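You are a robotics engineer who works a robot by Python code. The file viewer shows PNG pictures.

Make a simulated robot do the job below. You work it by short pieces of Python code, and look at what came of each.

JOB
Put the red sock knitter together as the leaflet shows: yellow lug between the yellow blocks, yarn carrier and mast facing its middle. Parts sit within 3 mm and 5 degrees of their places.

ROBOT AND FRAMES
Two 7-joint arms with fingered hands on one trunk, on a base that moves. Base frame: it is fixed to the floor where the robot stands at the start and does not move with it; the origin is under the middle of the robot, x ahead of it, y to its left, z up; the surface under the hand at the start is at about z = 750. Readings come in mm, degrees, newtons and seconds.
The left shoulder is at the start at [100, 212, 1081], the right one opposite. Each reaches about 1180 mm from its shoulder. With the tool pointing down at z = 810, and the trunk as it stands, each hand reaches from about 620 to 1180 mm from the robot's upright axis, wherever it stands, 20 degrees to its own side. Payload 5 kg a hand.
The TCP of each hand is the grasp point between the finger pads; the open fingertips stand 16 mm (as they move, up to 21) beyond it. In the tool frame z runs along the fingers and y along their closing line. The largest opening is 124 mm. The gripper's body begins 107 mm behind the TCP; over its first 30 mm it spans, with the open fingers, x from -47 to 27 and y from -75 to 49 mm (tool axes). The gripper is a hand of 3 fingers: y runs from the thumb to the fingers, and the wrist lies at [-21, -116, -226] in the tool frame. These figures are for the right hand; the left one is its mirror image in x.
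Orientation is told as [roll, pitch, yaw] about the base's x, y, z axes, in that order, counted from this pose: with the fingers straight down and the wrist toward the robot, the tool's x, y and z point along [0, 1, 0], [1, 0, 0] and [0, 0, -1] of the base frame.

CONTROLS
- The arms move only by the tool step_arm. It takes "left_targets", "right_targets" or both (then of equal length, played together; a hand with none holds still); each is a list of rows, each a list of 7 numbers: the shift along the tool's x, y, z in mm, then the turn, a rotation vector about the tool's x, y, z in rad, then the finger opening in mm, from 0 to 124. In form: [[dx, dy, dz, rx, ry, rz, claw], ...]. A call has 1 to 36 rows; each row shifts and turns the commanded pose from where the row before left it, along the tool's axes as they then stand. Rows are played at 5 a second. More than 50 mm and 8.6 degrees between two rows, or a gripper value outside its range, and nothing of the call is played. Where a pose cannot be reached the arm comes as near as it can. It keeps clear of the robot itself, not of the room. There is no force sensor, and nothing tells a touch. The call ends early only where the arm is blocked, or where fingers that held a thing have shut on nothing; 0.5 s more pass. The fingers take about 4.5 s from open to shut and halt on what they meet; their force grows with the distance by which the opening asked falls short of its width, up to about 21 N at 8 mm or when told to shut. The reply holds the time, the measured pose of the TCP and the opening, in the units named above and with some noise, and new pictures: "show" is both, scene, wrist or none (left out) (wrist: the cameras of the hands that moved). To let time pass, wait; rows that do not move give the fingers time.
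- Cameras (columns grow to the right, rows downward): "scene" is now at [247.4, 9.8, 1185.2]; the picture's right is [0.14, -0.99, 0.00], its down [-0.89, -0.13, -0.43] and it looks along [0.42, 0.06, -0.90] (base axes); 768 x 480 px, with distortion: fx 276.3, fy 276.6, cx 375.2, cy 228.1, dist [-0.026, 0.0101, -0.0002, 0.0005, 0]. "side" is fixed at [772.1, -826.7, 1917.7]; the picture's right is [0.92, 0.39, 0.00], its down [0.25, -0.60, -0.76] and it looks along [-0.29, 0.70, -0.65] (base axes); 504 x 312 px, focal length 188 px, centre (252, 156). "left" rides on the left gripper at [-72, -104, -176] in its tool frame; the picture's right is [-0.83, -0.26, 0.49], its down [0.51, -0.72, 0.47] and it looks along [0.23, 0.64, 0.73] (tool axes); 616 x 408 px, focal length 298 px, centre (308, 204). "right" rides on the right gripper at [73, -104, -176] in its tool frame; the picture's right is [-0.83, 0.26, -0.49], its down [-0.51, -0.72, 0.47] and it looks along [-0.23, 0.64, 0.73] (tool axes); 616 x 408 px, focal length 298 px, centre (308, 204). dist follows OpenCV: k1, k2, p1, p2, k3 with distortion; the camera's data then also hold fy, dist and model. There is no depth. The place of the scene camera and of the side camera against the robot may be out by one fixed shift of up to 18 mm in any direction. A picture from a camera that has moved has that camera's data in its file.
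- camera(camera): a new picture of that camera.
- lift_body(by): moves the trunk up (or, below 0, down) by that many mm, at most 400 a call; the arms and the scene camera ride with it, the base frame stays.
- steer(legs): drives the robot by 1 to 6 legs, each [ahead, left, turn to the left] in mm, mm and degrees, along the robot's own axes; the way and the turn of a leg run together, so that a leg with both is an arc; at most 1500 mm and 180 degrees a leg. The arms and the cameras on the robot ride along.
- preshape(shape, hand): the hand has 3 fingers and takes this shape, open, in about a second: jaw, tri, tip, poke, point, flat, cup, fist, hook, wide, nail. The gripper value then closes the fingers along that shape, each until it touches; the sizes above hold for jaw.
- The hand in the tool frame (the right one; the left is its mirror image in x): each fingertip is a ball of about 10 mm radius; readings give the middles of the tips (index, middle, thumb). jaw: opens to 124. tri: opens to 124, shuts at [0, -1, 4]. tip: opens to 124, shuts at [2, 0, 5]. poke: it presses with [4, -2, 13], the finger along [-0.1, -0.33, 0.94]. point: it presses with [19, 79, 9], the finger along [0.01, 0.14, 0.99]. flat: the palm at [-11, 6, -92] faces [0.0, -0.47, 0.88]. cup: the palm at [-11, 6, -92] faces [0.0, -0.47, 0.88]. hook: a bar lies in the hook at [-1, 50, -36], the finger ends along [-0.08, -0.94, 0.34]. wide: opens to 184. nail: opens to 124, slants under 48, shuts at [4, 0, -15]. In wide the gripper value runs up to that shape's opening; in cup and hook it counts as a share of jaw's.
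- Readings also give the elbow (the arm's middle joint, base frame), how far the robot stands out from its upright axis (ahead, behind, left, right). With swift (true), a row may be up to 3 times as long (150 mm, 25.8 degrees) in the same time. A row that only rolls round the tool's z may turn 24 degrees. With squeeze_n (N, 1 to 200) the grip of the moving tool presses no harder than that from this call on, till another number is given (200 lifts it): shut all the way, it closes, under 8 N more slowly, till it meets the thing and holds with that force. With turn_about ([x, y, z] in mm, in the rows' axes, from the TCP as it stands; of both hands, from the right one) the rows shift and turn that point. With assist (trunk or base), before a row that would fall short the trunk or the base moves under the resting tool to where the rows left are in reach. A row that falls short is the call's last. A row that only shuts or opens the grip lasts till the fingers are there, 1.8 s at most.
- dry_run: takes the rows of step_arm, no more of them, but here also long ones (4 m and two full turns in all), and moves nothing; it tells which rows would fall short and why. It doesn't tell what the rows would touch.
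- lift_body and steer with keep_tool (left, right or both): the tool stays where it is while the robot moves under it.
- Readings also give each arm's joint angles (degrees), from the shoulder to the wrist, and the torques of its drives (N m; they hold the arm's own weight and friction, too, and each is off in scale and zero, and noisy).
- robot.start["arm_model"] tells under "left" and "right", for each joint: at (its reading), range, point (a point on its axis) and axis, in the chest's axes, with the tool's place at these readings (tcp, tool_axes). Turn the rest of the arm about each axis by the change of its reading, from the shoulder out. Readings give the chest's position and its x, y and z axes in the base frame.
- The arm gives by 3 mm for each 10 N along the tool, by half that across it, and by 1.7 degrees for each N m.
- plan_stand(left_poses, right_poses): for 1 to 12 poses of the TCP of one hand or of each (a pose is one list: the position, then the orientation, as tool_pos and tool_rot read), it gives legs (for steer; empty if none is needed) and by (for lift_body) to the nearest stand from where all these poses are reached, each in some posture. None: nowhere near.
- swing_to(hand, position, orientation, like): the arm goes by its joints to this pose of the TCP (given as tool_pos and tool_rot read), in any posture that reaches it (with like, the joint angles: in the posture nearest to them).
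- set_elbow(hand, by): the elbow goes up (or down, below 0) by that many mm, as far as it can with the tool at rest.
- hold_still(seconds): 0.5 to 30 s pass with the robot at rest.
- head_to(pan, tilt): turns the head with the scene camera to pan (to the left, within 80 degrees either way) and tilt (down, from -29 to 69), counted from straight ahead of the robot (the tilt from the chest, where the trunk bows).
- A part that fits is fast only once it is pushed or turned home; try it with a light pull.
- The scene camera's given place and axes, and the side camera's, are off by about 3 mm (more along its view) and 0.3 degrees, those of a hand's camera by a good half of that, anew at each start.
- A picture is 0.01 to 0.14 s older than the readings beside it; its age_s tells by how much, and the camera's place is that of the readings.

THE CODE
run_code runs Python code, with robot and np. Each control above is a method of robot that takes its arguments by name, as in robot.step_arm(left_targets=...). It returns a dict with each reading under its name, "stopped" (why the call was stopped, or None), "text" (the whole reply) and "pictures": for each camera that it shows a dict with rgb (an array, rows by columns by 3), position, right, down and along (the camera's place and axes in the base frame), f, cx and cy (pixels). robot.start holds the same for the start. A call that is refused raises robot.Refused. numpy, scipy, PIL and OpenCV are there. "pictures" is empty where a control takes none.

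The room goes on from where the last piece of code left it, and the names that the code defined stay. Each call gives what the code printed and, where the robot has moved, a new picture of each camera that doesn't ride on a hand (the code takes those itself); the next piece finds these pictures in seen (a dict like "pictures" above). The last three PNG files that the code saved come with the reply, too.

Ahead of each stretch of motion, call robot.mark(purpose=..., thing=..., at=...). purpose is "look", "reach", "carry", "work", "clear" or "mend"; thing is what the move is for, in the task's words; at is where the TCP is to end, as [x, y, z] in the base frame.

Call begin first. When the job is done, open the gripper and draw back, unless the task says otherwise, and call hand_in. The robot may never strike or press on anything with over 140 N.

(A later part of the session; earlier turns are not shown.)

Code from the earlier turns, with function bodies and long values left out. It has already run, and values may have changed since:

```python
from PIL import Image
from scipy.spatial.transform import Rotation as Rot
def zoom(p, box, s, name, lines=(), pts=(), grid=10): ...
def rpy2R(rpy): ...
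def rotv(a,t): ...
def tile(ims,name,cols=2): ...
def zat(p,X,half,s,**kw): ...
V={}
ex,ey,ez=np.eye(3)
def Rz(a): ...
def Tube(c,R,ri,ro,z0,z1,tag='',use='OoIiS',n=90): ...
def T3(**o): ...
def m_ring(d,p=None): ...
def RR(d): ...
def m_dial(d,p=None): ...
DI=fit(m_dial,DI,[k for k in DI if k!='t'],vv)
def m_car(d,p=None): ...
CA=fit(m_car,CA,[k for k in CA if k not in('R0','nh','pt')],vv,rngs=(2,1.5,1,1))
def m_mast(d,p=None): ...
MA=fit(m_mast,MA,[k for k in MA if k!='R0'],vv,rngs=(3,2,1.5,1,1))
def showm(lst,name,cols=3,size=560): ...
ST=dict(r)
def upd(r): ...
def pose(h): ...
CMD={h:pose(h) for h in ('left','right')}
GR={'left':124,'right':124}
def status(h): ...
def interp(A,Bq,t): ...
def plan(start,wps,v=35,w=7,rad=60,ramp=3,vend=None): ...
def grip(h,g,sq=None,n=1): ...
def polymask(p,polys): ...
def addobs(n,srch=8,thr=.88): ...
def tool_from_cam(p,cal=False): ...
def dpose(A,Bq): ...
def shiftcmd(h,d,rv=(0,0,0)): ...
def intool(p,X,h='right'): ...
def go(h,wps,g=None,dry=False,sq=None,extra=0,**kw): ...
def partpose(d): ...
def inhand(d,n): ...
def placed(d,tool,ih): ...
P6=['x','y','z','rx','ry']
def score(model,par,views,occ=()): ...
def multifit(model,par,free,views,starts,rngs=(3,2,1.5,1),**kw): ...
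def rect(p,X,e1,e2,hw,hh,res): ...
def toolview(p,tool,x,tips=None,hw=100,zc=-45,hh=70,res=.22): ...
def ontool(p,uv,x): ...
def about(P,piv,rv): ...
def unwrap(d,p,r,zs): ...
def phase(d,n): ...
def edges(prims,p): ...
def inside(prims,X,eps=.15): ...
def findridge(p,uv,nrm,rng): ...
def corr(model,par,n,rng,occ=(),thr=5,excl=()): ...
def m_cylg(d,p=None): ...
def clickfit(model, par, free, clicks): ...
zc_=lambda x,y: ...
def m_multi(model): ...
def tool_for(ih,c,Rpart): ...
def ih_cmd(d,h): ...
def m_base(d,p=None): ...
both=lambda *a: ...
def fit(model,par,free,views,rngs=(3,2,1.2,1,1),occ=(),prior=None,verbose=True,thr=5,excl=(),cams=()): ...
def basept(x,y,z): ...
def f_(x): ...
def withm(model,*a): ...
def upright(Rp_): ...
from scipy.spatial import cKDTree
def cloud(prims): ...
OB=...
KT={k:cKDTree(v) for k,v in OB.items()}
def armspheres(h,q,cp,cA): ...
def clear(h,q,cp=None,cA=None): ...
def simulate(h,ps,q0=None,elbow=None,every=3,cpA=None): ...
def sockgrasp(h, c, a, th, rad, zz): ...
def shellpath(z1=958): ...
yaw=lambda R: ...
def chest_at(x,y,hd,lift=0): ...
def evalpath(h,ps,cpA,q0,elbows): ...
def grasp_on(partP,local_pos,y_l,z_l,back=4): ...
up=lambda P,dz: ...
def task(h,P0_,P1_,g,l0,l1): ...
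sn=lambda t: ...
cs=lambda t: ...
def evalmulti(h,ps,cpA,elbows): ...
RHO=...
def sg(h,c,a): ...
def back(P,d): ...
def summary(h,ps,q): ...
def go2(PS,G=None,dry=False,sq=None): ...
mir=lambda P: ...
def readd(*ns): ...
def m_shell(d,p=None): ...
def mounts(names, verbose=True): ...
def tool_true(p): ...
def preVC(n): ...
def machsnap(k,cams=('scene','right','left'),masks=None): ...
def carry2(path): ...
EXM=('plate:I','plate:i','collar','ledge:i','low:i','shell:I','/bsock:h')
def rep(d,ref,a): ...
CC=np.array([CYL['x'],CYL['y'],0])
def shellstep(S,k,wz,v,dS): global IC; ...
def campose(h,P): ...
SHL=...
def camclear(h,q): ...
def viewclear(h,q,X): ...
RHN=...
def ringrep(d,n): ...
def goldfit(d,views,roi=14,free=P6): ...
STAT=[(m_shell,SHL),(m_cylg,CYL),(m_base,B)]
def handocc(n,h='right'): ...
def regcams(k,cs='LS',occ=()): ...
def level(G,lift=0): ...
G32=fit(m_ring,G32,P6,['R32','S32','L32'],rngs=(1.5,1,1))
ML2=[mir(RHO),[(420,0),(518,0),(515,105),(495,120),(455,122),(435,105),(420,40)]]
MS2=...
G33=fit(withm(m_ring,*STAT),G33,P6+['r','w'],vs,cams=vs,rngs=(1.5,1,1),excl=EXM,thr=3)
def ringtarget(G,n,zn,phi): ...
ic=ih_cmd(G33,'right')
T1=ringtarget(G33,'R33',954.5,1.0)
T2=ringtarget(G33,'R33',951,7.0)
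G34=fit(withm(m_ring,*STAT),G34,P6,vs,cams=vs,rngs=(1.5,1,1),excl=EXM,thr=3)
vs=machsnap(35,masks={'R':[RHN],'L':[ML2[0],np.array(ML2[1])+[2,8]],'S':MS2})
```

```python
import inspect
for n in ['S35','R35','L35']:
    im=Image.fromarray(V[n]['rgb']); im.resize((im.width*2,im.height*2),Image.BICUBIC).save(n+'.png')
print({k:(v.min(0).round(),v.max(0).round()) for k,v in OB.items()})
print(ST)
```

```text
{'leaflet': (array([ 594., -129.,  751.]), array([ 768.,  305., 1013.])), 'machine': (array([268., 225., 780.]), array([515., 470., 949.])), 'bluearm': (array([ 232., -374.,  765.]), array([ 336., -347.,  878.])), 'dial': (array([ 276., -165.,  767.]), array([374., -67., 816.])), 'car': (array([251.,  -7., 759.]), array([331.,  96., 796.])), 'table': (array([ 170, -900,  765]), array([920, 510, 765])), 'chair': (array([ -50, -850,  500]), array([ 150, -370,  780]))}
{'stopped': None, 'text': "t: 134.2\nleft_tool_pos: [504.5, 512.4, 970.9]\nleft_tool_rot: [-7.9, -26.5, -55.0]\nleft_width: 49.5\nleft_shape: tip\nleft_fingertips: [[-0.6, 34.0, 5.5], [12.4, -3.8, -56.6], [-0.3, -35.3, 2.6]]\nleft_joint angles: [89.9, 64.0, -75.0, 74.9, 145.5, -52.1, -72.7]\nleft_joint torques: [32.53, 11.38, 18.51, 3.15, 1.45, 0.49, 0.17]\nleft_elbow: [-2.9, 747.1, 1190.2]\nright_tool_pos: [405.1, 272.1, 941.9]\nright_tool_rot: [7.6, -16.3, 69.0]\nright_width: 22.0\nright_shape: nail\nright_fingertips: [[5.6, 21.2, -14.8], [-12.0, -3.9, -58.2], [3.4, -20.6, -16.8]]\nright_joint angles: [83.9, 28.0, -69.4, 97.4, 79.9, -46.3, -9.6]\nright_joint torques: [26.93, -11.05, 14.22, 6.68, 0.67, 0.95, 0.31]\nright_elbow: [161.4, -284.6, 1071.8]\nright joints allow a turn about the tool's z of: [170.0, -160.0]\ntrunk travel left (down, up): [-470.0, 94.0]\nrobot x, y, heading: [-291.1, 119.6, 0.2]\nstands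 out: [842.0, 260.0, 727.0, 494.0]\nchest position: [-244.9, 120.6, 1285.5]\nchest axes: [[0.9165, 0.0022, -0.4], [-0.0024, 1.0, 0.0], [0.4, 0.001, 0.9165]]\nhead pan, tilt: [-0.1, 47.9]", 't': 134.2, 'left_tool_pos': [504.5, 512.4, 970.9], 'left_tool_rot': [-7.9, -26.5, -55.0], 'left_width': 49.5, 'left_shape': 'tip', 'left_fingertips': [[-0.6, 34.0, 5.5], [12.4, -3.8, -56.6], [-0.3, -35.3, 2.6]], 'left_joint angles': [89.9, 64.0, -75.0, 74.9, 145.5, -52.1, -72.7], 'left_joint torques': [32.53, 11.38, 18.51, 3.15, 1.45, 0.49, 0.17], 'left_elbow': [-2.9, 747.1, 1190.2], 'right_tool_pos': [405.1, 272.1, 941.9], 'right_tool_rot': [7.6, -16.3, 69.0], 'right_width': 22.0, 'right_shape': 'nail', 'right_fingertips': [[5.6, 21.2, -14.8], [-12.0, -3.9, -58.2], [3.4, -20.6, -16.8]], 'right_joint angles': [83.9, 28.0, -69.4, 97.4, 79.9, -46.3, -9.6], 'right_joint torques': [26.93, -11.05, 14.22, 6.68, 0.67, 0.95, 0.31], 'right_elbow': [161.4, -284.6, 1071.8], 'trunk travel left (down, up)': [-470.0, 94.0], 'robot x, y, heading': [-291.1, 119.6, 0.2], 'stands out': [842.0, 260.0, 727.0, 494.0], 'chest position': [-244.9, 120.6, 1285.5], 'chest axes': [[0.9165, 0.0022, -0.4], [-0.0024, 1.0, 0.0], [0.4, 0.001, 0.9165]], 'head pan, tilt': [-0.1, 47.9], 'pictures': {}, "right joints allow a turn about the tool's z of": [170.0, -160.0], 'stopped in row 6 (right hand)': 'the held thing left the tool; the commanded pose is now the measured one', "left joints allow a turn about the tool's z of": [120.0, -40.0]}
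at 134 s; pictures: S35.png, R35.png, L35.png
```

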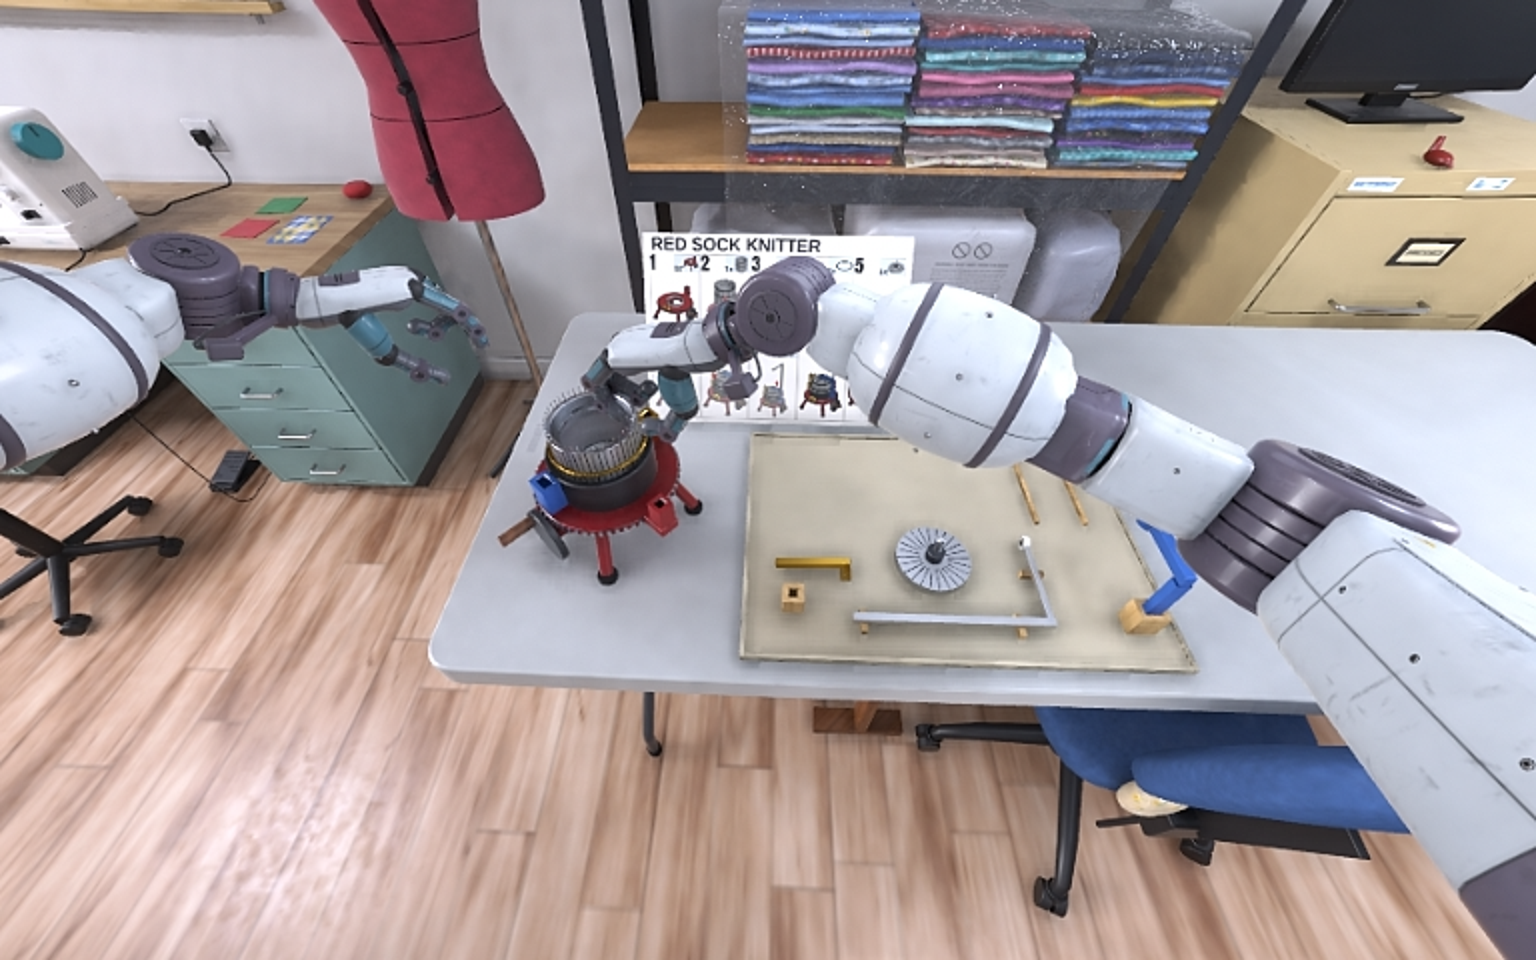

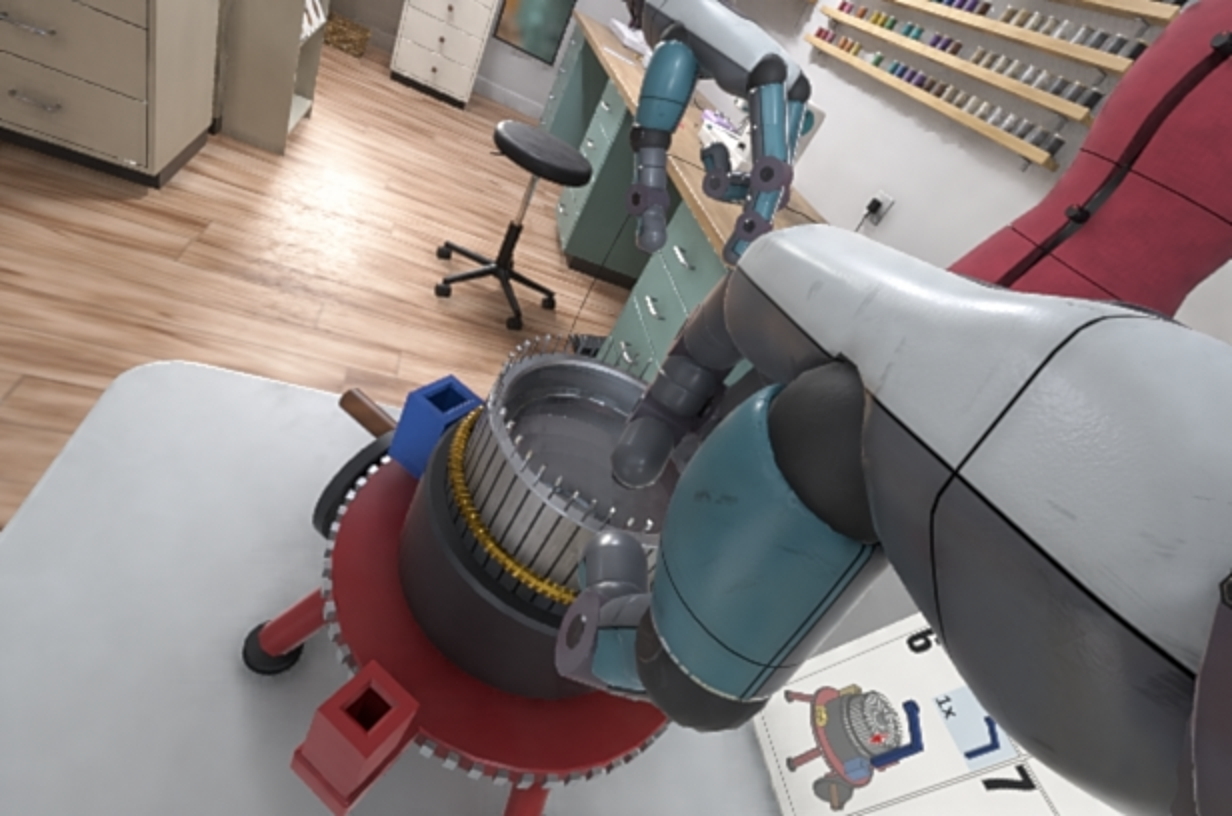

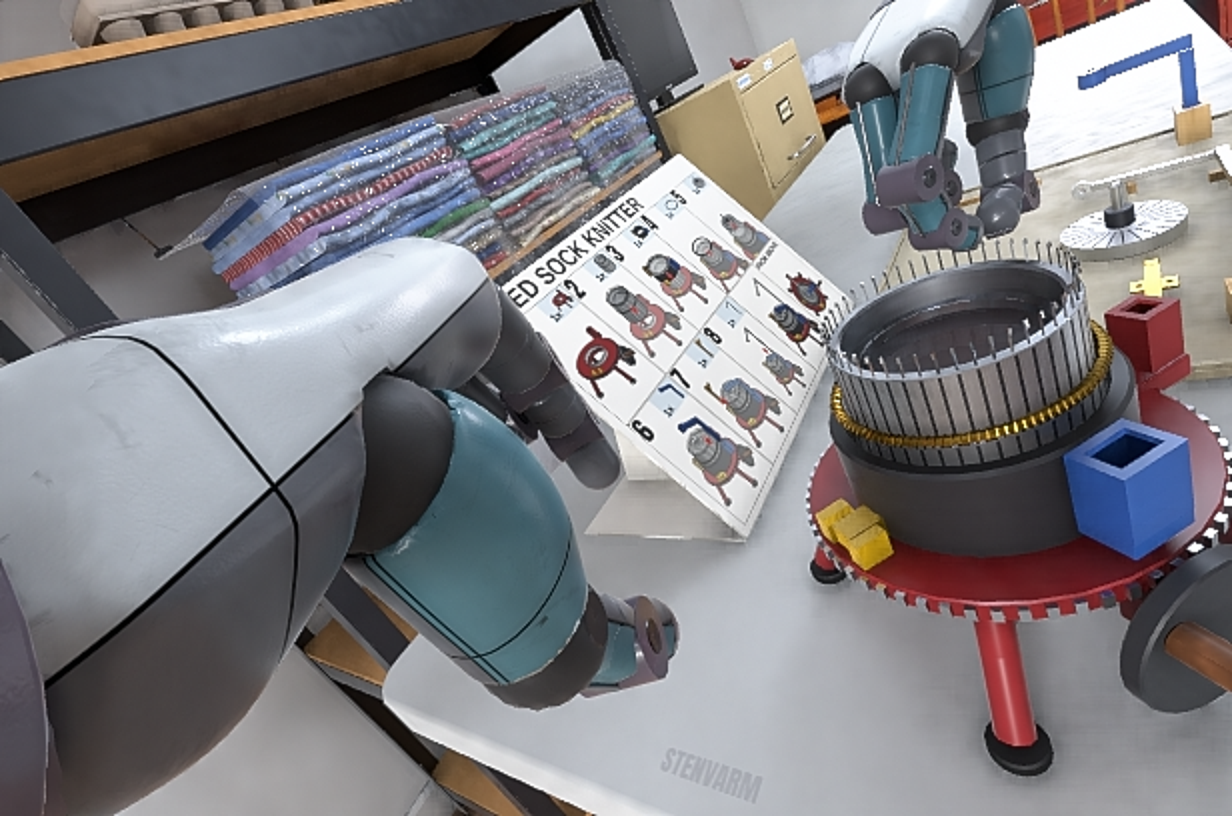

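```python
regcams(35,'LSR')
g0=dict(G34); g0.update(x=CC[0],y=CC[1],z=906,rx=0,ry=0,R0=np.eye(3))
G35=goldfit(g0,['L35','R35','S35'],roi=8); G35=goldfit(G35,['L35','R35','S35'],roi=6); rep(G35,CC,0)
t=tool_true(V['R35']); print(t[0],CMD['right'][0],pose('right')[0]); print(np.degrees(Rot.from_matrix(t[1]@CMD['right'][1].T).as_rotvec()))
showm([(m_ring,G35,['L35','R35','S35'],{})],'a.png')
print([n for n in V])
ims=[zat(V[n],np.array([300,20,770.]),(100,70),4) for n in ['S0','S35'] if n in V]
tile(ims,'b.png',2)
```

```text
L35:695/0.24 S35:438/0.25 R35:391/0.22 L35[-0.18  0.08  0.   -0.89 -1.59 -1.92] S35[-0.01 -0.01 -0.   -0.02  0.02 -0.33] R35[-0.03 -0.12 -0.08 -0.1   2.   -1.47]
off 0.18 -0.49 z 903.85 axis [ 0.98 -0.67] yaw err 0.01
[403.86 273.88 941.79] [406.23 274.15 946.24] [405.1 272.1 941.9]
[ 0.29 -0.38  0.18]
['S0', 'S1', 'S2', 'S3', 'S4', 'S5', 'R0', 'R4', 'R5', 'L0', 'L4', 'L5', 'S6', 'R6', 'L6', 'D6', 'S7', 'R7', 'S8', 'R8', 'L8', 'D8', 'S9', 'R9', 'S10', 'R10', 'S11', 'R11', 'L11', 'S12', 'R12', 'S13', 'R13', 'S14', 'R14', 'S15', 'R15', 'S16', 'R16', 'L16', 'S17', 'R17', 'L17', 'S18', 'R18', 'L18', 'S19', 'R19', 'L19', 'D0', 'S20', 'R20', 'L20', 'S21', 'R21', 'L21', 'S22', 'R22', 'L22', 'S23', 'R23', 'L23', 'S24', 'R24', 'L24', 'S25', 'R25', 'L25', 'S26', 'R26', 'L26', 'S27', 'R27', 'L27', 'S28', 'R28', 'L28', 'S29', 'R29', 'L29', 'S30', 'R30', 'L30', 'S31', 'R31', 'L31', 'S32', 'R32', 'L32', 'S33', 'R33', 'L33', 'S34', 'R34', 'L34', 'S35', 'R35', 'L35']
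at 134 s; pictures: a.png, b.png
```

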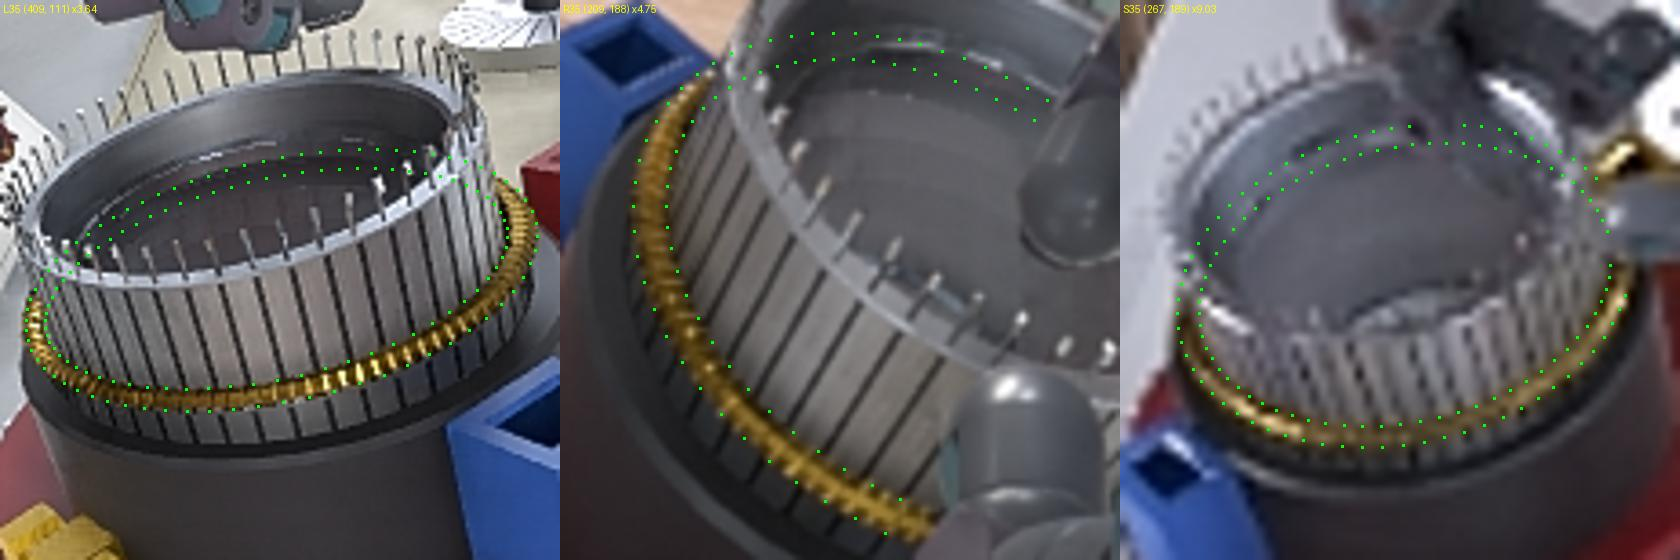

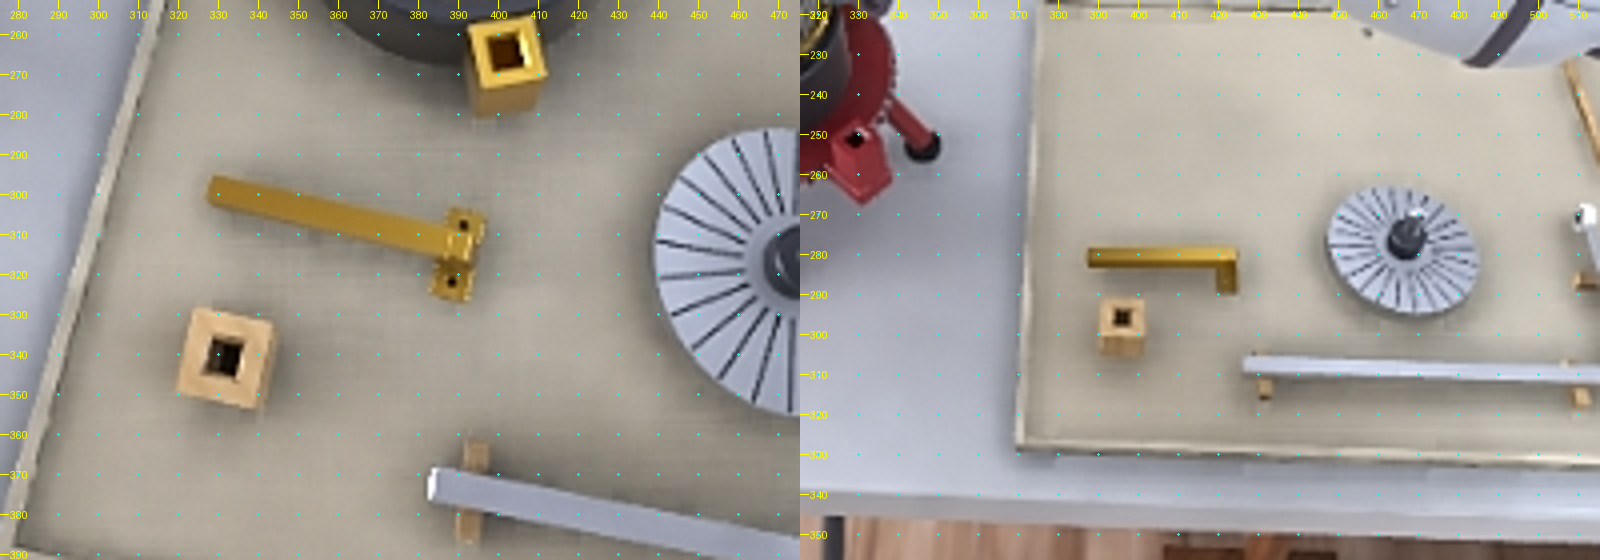

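```python
CMD['right']=(t[0],CMD['right'][1])
G35.update(rx=0,ry=0)
DI.update(rx=0,ry=0,a=0)
cpA=(np.array(ST['chest position']),ST['chest axes'])
OB['machine']=np.r_[OB['machine'],cloud(m_shell(SHL))] if 'm_shell' in globals() else OB['machine']; KT['machine']=cKDTree(OB['machine'])
print(STAT[0][0].__name__)
DC=np.array([DI['x'],DI['y'],DI['z']])
q0=np.array(ST['right_joint angles'])
for y0,y1 in ((30,50),(45,45),(45,60),(60,60),(69,69)):
    Rg=rpy2R([0,0,y0]); Pg=(DC+[0,0,16]-Rg@[-3.5,1.5,0],Rg)
    Rp=rpy2R([0,0,y1]); Pp=(np.r_[CC[:2],953]-Rp@[-3.5,1.5,0],Rp)
    ps=plan(CMD['right'],[up(CMD['right'],55),(up(Pg,150)[0]+[20,100,0],Rg),up(Pg,65),Pg])
    a=summary('right',ps,q0); ps2=plan(Pg,[up(Pg,150),up(Pp,70),Pp]); b=summary('right',ps2,a[3])
    print(y0,y1,a[0],a[1],a[2][-1],a[3].round(),'|',b[0],b[1],b[2][-1],b[3].round())
```

```text
m_shell
30 50 (20, 4, 10) (49, 'dial', 22, 17) [ -53. -512. 1125.] [ 69.  65. -73. 118.  44. -45.  32.] | (18, 4, 5) (56, 'dial', 22, 0) [ 214. -188. 1113.] [ 92.  16. -75.  96.  54. -67.  27.]
45 45 (23, 4, 10) (49, 'dial', 22, 17) [ -49. -513. 1133.] [ 72.  66. -74. 114.  62. -40.   6.] | (22, 4, 5) (56, 'dial', 22, 0) [ 215. -186. 1113.] [ 92.  16. -76.  97.  50. -69.  34.]
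45 60 (23, 4, 10) (49, 'dial', 22, 17) [ -49. -513. 1133.] [ 72.  66. -74. 114.  62. -40.   6.] | (22, 4, 5) (56, 'dial', 22, 0) [ 216. -192. 1120.] [ 93.  16. -75.  94.  62. -63.  15.]
60 60 (27, 4, 10) (49, 'dial', 22, 17) [ -40. -508. 1131.] [ 73.  65. -73. 110.  80. -41. -22.] | (26, 4, 5) (56, 'dial', 22, 0) [ 216. -193. 1122.] [ 93.  17. -76.  94.  62. -63.  15.]
69 69 (30, 4, 10) (49, 'dial', 22, 17) [ -33. -503. 1125.] [ 72.  63. -72. 107.  89. -45. -36.] | (29, 4, 5) (56, 'dial', 22, 0) [ 218. -192. 1125.] [ 94.  16. -76.  91.  69. -61.   2.]
at 134 s; pictures: none, as the robot has not moved
```

```python
Rg=rpy2R([0,0,60]); Pg=(DC+[0,0,16]-Rg@[-3.5,1.5,0],Rg)
wps=[up(CMD['right'],60),(up(Pg,150)[0]+[20,100,0],Rg),up(Pg,55)]
if go('right',wps,dry=True,rad=[35,70]):
    robot.mark(purpose='reach',thing='dial',at=[float(x) for x in Pg[0]])
    go('right',wps,rad=[35,70],sq=200)
    r=upd(robot.preshape(shape='jaw',hand='right')); GR['right']=124; status('right')
    ns=machsnap(36)
    for n in ns:
        im=Image.fromarray(V[n]['rgb']); im.resize((im.width*2,im.height*2),Image.BICUBIC).save(n+'.png') if n[0]=='R' else None
    showm([(m_dial,DI,ns,{})],'a.png')
```

```text
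17 rows: every row is in reach
right fingertips at the last pose, as now bent (base frame): [[330.0, -98.0, 862.0], [333.0, -128.0, 905.0], [311.0, -135.0, 864.0]]
right t 138.0 stop None pos [ 323.3 -119.7  847. ] rot [-0.1, 0.0, 60.3] w 21.7 | meas-cmd [ 1.84 -3.83  1.2 ] [-0.05 -0.09  0.3 ]
   tips [[5.6, 21.2, -14.8], [-11.3, -4.3, -57.0], [3.4, -20.6, -16.8]] q [75.9, 66.8, -71.2, 113.1, 82.6, -45.4, -20.4] elbow [-41.3, -515.1, 1153.6] tq [16.3, -0.5, 13.97, 3.68, 0.64, 0.65, 0.35]
right t 138.9 stop None pos [ 323.3 -119.5  846.9] rot [-0.1, 0.1, 60.3] w 114.1 | meas-cmd [ 1.84 -3.63  1.1 ] [-0.14 -0.04  0.3 ]
   tips [[6.7, 68.2, 5.0], [-15.5, 63.2, 4.8], [0.7, -69.4, 2.9]] q [75.9, 66.7, -71.2, 113.1, 82.6, -45.4, -20.3] elbow [-41.3, -515.1, 1153.6] tq [16.24, 0.14, 13.81, 4.17, 0.66, 0.8, 0.31]
at 139 s; pictures: scene, side, R36.png, a.png
```

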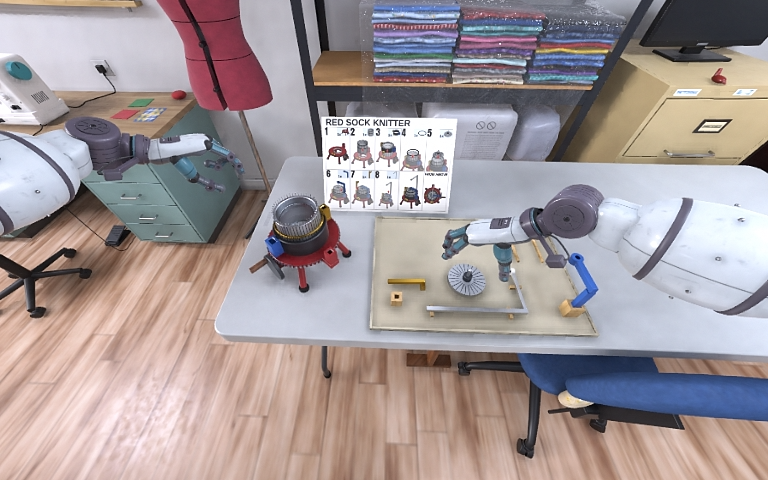

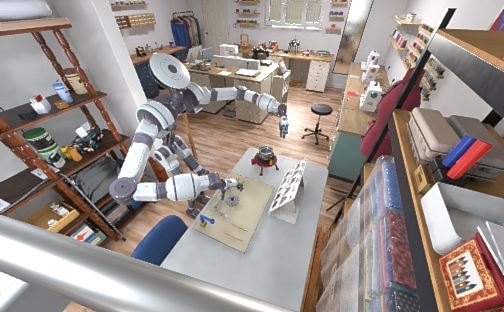

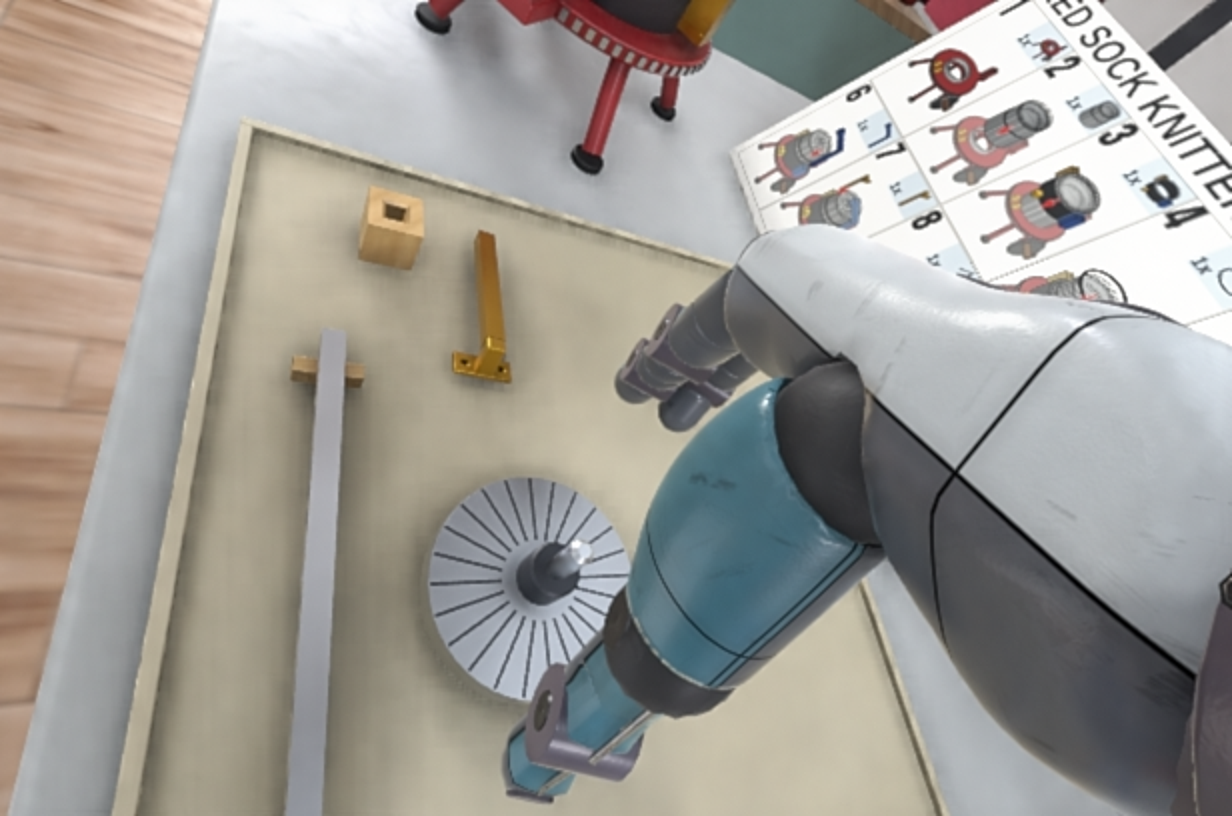

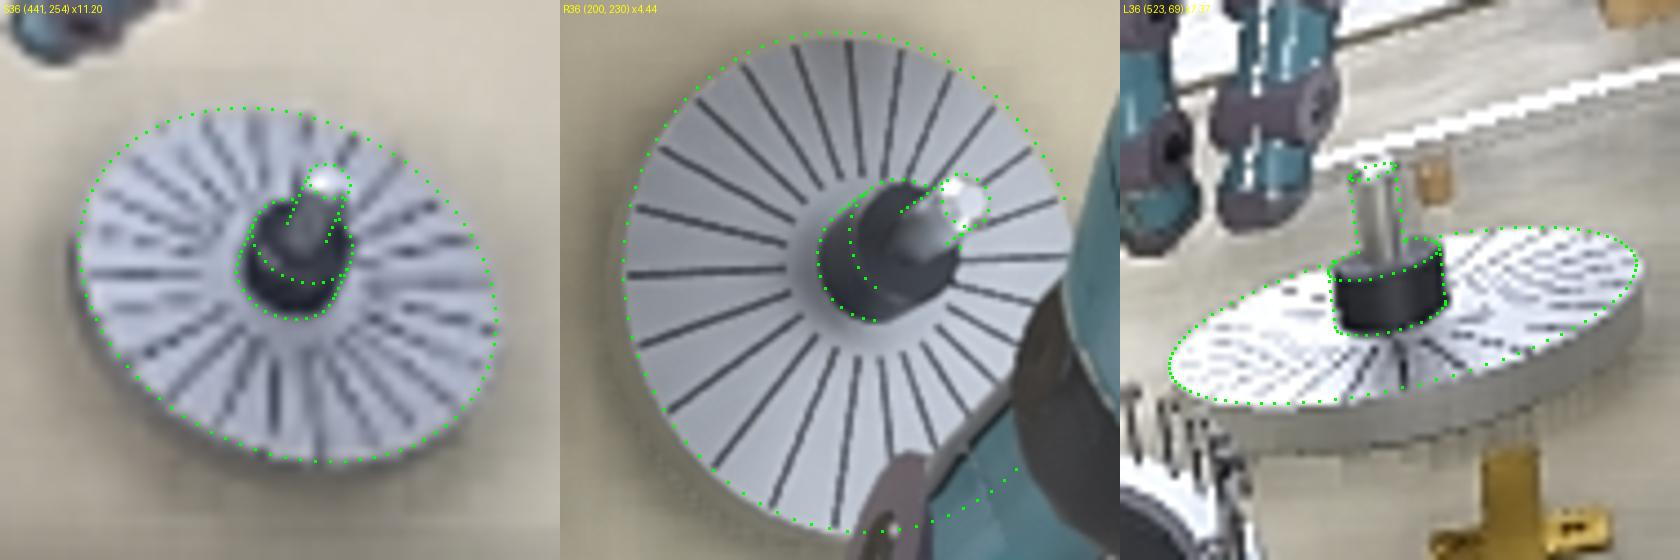

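```python
RHW=[(250,408),(250,360),(268,332),(300,300),(325,240),(340,215),(305,200),(305,180),(365,120),(400,108),(480,135),(616,165),(616,408)]
polymask(V['R36'],[RHW])
def m_dial2(d,p=None):
    R,c=RR(d)
    return [Tube(c,R,0,d['r'],-d['t'],0,'disc','OoS')|{'nS':4},Tube(c,R,0,d['rh'],0,d['hh'],'hub','OoS',n=30)|{'nS':5},Tube(c,R,0,d['rp'],d['hh'],d['hp'],'pin','OS',n=14)|{'nS':7}]
D36=dict(DI); D36['t']=14
others=[(m_car,CA),(m_mast,MA)]+STAT
D36=fit(withm(m_dial2,*others),D36,['x','y','z','r','t','rh','hh','rp','hp'],ns+['S0','S35','L35'],cams=ns,rngs=(2,1.5,1,1),excl=EXM,thr=4)
t=tool_true(V['R36']); print(t[0]-CMD['right'][0],t[0]-pose('right')[0],np.degrees(Rot.from_matrix(t[1]@CMD['right'][1].T).as_rotvec()))
showm([(m_dial2,D36,ns,{}),(m_car,CA,ns,{})],'a.png')
```

```text
x=325.58(0.04), y=-116.81(0.05), z=774.04(0.08), r=49.17(0.03), t=15.23(0.13), rh=11.49(0.04), hh=17.24(0.15), rp=4.68(0.06), hp=40.98(0.19)
   S36:1131/0.20 R36:441/0.23 L36:1123/0.28 S0:797/0.18 S35:1063/0.22 L35:1109/0.26 S36[-0.01 -0.01  0.02  0.29 -0.11 -0.5 ] R36[-0.1  -0.06  0.04  0.75  0.81  1.24] L36[-0.19  0.02  0.01 -0.6  -1.35 -1.78]
[ 0.82 -0.7   1.82] [-1.02  2.93  0.72] [ 0.05 -0.13  0.16]
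at 139 s; pictures: a.png
```

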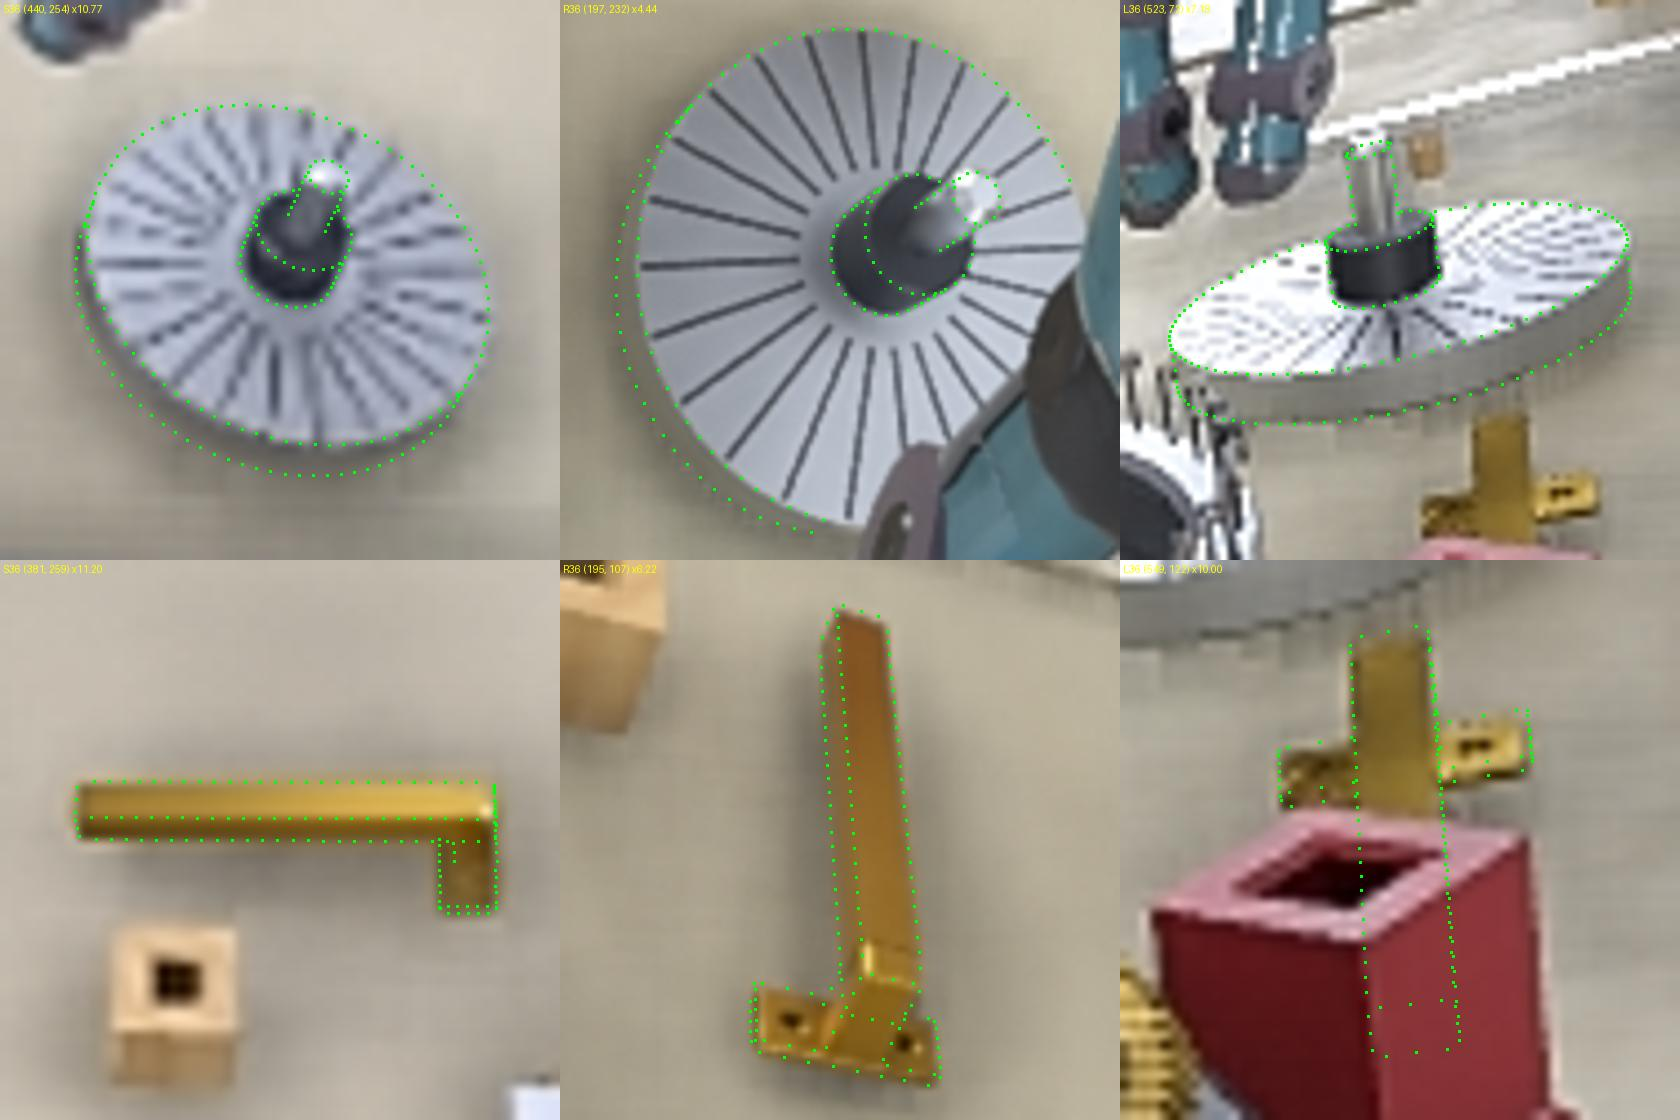

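```python
CMD['right']=(CMD['right'][0]+[0.9,-1.0,1.7],Rz(.2)@CMD['right'][1])
DC=np.array([D36['x'],D36['y'],D36['z']])
Pg=(DC+[0,0,16]-Rg@[-3.5,1.5,0],Rg)
n=14; s=np.sin(np.linspace(0,np.pi/2,n+1)[1:])**2
ps=[interp(CMD['right'],Pg,x) for x in s]
go2({'right':ps},{'right':list(np.linspace(108,34,n))})
ns=machsnap(37)
fit(withm(m_dial2,*others),D36,[],ns,cams=ns,rngs=(3,2,1.5,1),excl=EXM,thr=4)
t=tool_true(V['R37']); print(t[0]-CMD['right'][0],'hub in tool',t[1].T@(DC-t[0]))
tile([zat(V[n],DC+[0,0,20],h,s_,grid=0) for n,h,s_ in (('S37',35,8),('R37',93,3),('L37',40,7))],'a.png',3)
```

```text
right t 143.6 stop None pos [ 323.2 -118.   791. ] rot [-0.1, 0.1, 60.3] w 30.6 | meas-cmd [ 1.41 -1.64  0.96] [-0.14 -0.04  0.3 ]
   tips [[8.5, 24.0, 5.2], [-15.2, 25.3, 2.6], [-0.7, -23.9, 3.0]] q [73.5, 64.8, -74.0, 109.6, 80.7, -41.0, -22.3] elbow [-38.6, -509.4, 1135.6] tq [16.47, 0.0, 13.79, 4.45, 0.67, 0.7, 0.34]
   S37:1113/0.21 R37:362/0.20 L37:1095/0.29 S37[-0.01 -0.01  0.02  0.24  0.02 -0.53] R37[-0.01  0.09 -0.16  1.99  0.5   1.19] L37[-0.19  0.02  0.04 -0.62 -1.1  -1.72]
[ 0.14 -0.13  1.98] hub in tool [-3.34  1.51 17.98]
at 144 s; pictures: scene, side, a.png
```

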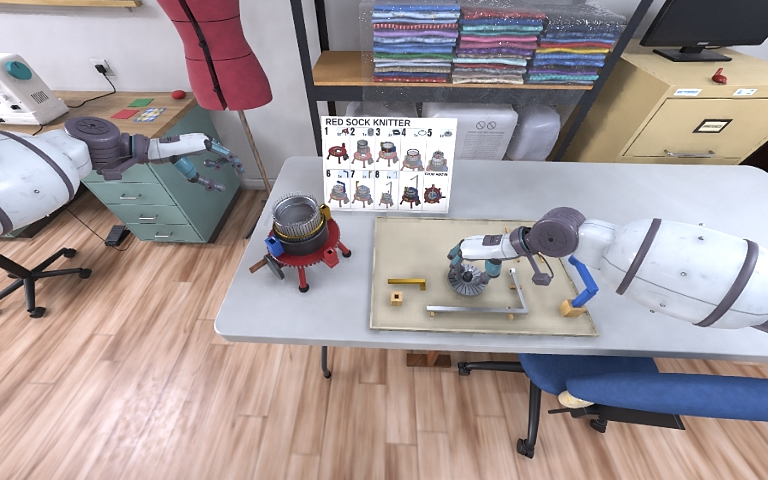

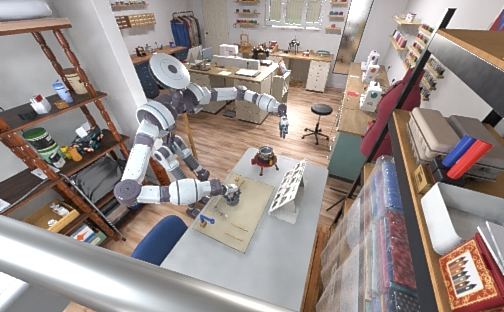

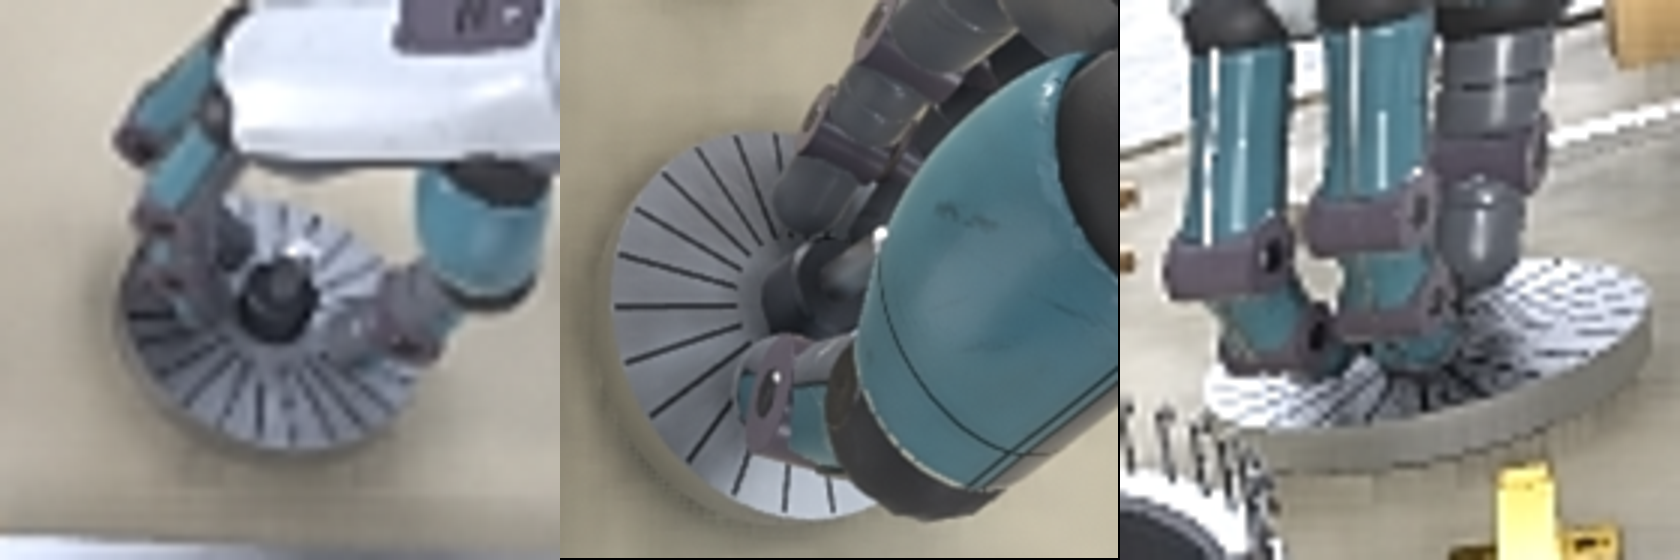

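```python
CMD['right']=(CMD['right'][0]+[0,0,1.5],CMD['right'][1])
P=up(CMD['right'],-2.5)
go2({'right':[P,P]},{'right':[34,0]},sq=16)
ns=machsnap(38)
D38=fit(withm(m_dial2,*others),D36,P6,ns,cams=ns,rngs=(3,2,1.5,1),excl=EXM+('hub','pin') if isinstance(EXM,tuple) else EXM+['hub','pin'],thr=4)
t=tool_true(V['R38']); print(t[0]-CMD['right'][0],'hub in tool',t[1].T@(partpose(D38)[0]-t[0]))
tile([zat(V[n],DC+[0,0,20],h,s_,grid=0) for n,h,s_ in (('S38',35,8),('R38',93,3),('L38',40,7))],'a.png',3)
```

```text
right t 145.3 stop None pos [ 323.6 -117.6  790.9] rot [-0.1, 0.1, 60.3] w 13.4 | meas-cmd [ 1.81 -1.24  1.86] [-0.14 -0.04  0.3 ]
   tips [[8.6, 15.8, 4.6], [-16.0, 16.3, 5.1], [0.9, -17.0, 3.2]] q [73.5, 64.7, -74.0, 109.5, 80.7, -41.1, -22.3] elbow [-38.0, -506.4, 1133.9] tq [13.92, 0.48, 11.82, 3.05, 0.24, 0.53, 0.18]
x=325.74(0.06), y=-116.57(0.10), z=774.63(0.12), rx=0.13(0.14), ry=-0.02(0.16)
   S38:1040/0.21 R38:317/0.17 L38:1027/0.27 S38[-0.01 -0.    0.03  0.51 -0.09 -0.65] R38[ 0.06  0.07 -0.14  2.14  0.98  1.12] L38[-0.23  0.01  0.11 -0.41 -0.9  -2.27]
[0.67 0.49 2.82] hub in tool [-3.2   1.04 17.23]
at 145 s; pictures: scene, side, a.png
```

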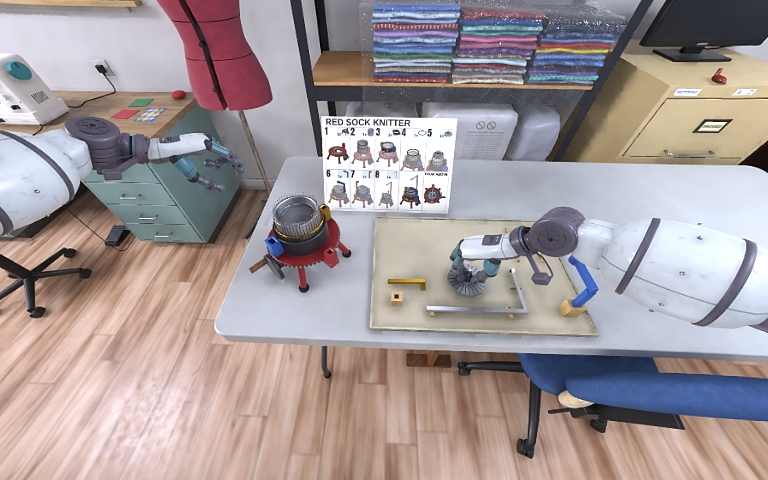

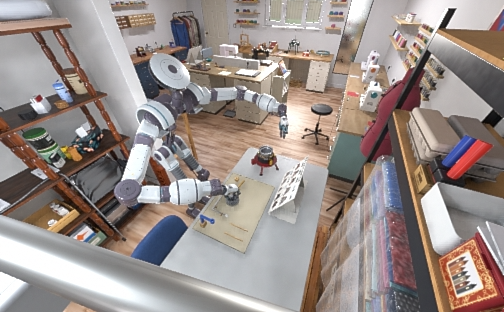

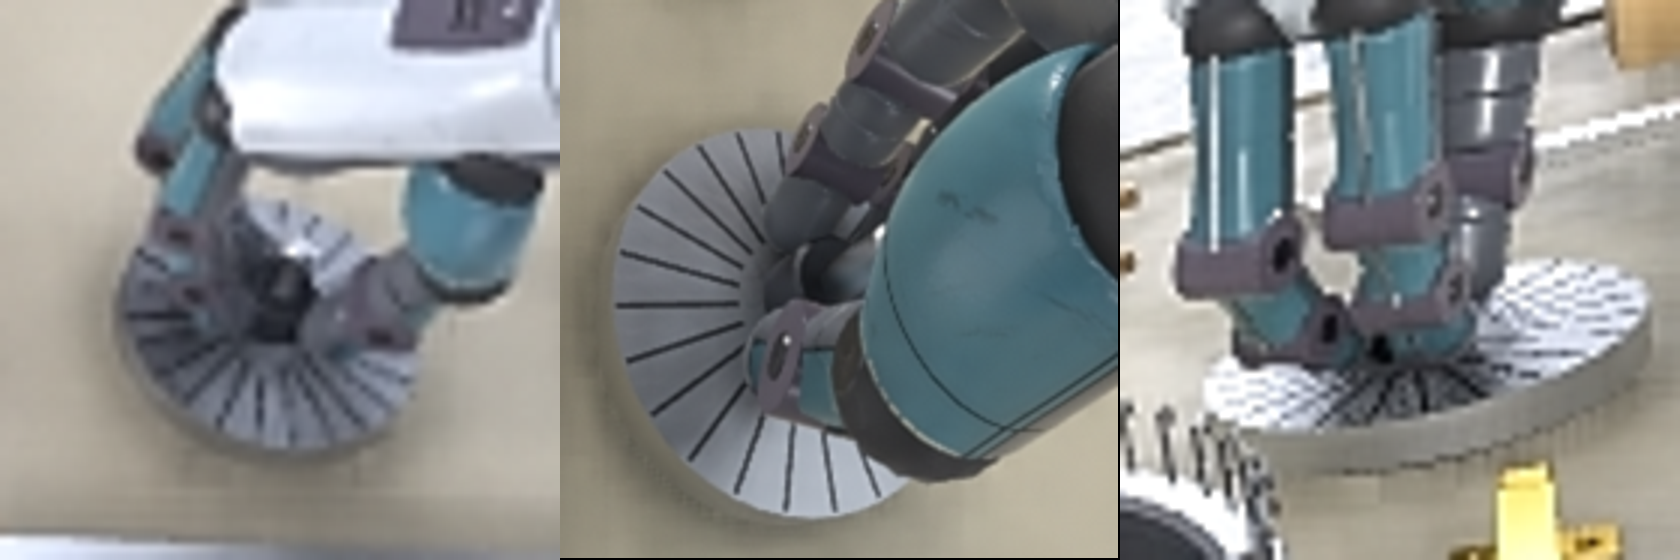

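```python
robot.mark(purpose='carry',thing='dial',at=[float(CC[0]),float(CC[1]),954.0])
go('right',[up(CMD['right'],30)],v=14,ramp=2)
ns=machsnap(39)
EXD=list(EXM)+['hub','pin']
d=dict(D38); d['z']+=28
D39=fit(withm(m_dial2,*others),d,P6,ns,cams=ns,rngs=(5,3,2,1.5,1),excl=EXD,thr=4)
t=tool_true(V['R39']); print(t[0]-CMD['right'][0],'hub in tool',t[1].T@(partpose(D39)[0]-t[0]))
showm([(m_dial2,D39,ns,{'pad':15})],'a.png')
```

```text
right t 146.6 stop None pos [ 323.7 -118.1  816.7] rot [-0.1, 0.1, 60.3] w 12.6 | meas-cmd [ 1.91 -1.74 -2.34] [-0.14 -0.04  0.3 ]
   tips [[8.6, 15.8, 4.6], [-15.8, 16.0, 5.2], [0.2, -17.9, 4.6]] q [74.6, 65.7, -72.7, 111.4, 81.4, -43.1, -21.2] elbow [-39.0, -511.5, 1144.0] tq [17.67, 0.47, 14.71, 5.25, 0.87, 0.95, 0.31]
x=326.20(0.07), y=-116.51(0.10), z=800.65(0.12), rx=0.42(0.15), ry=0.65(0.16)
   S39:1045/0.21 R39:320/0.22 L39:1016/0.28 S39[-0.01 -0.01  0.04  0.46 -0.   -0.51] R39[ 0.06  0.07 -0.17  2.16  2.43  0.89] L39[-0.14  0.09  0.05 -1.79 -0.17 -0.56]
[ 1.18  0.74 -1.16] hub in tool [-3.25  0.82 17.22]
at 147 s; pictures: scene, side, a.png
```

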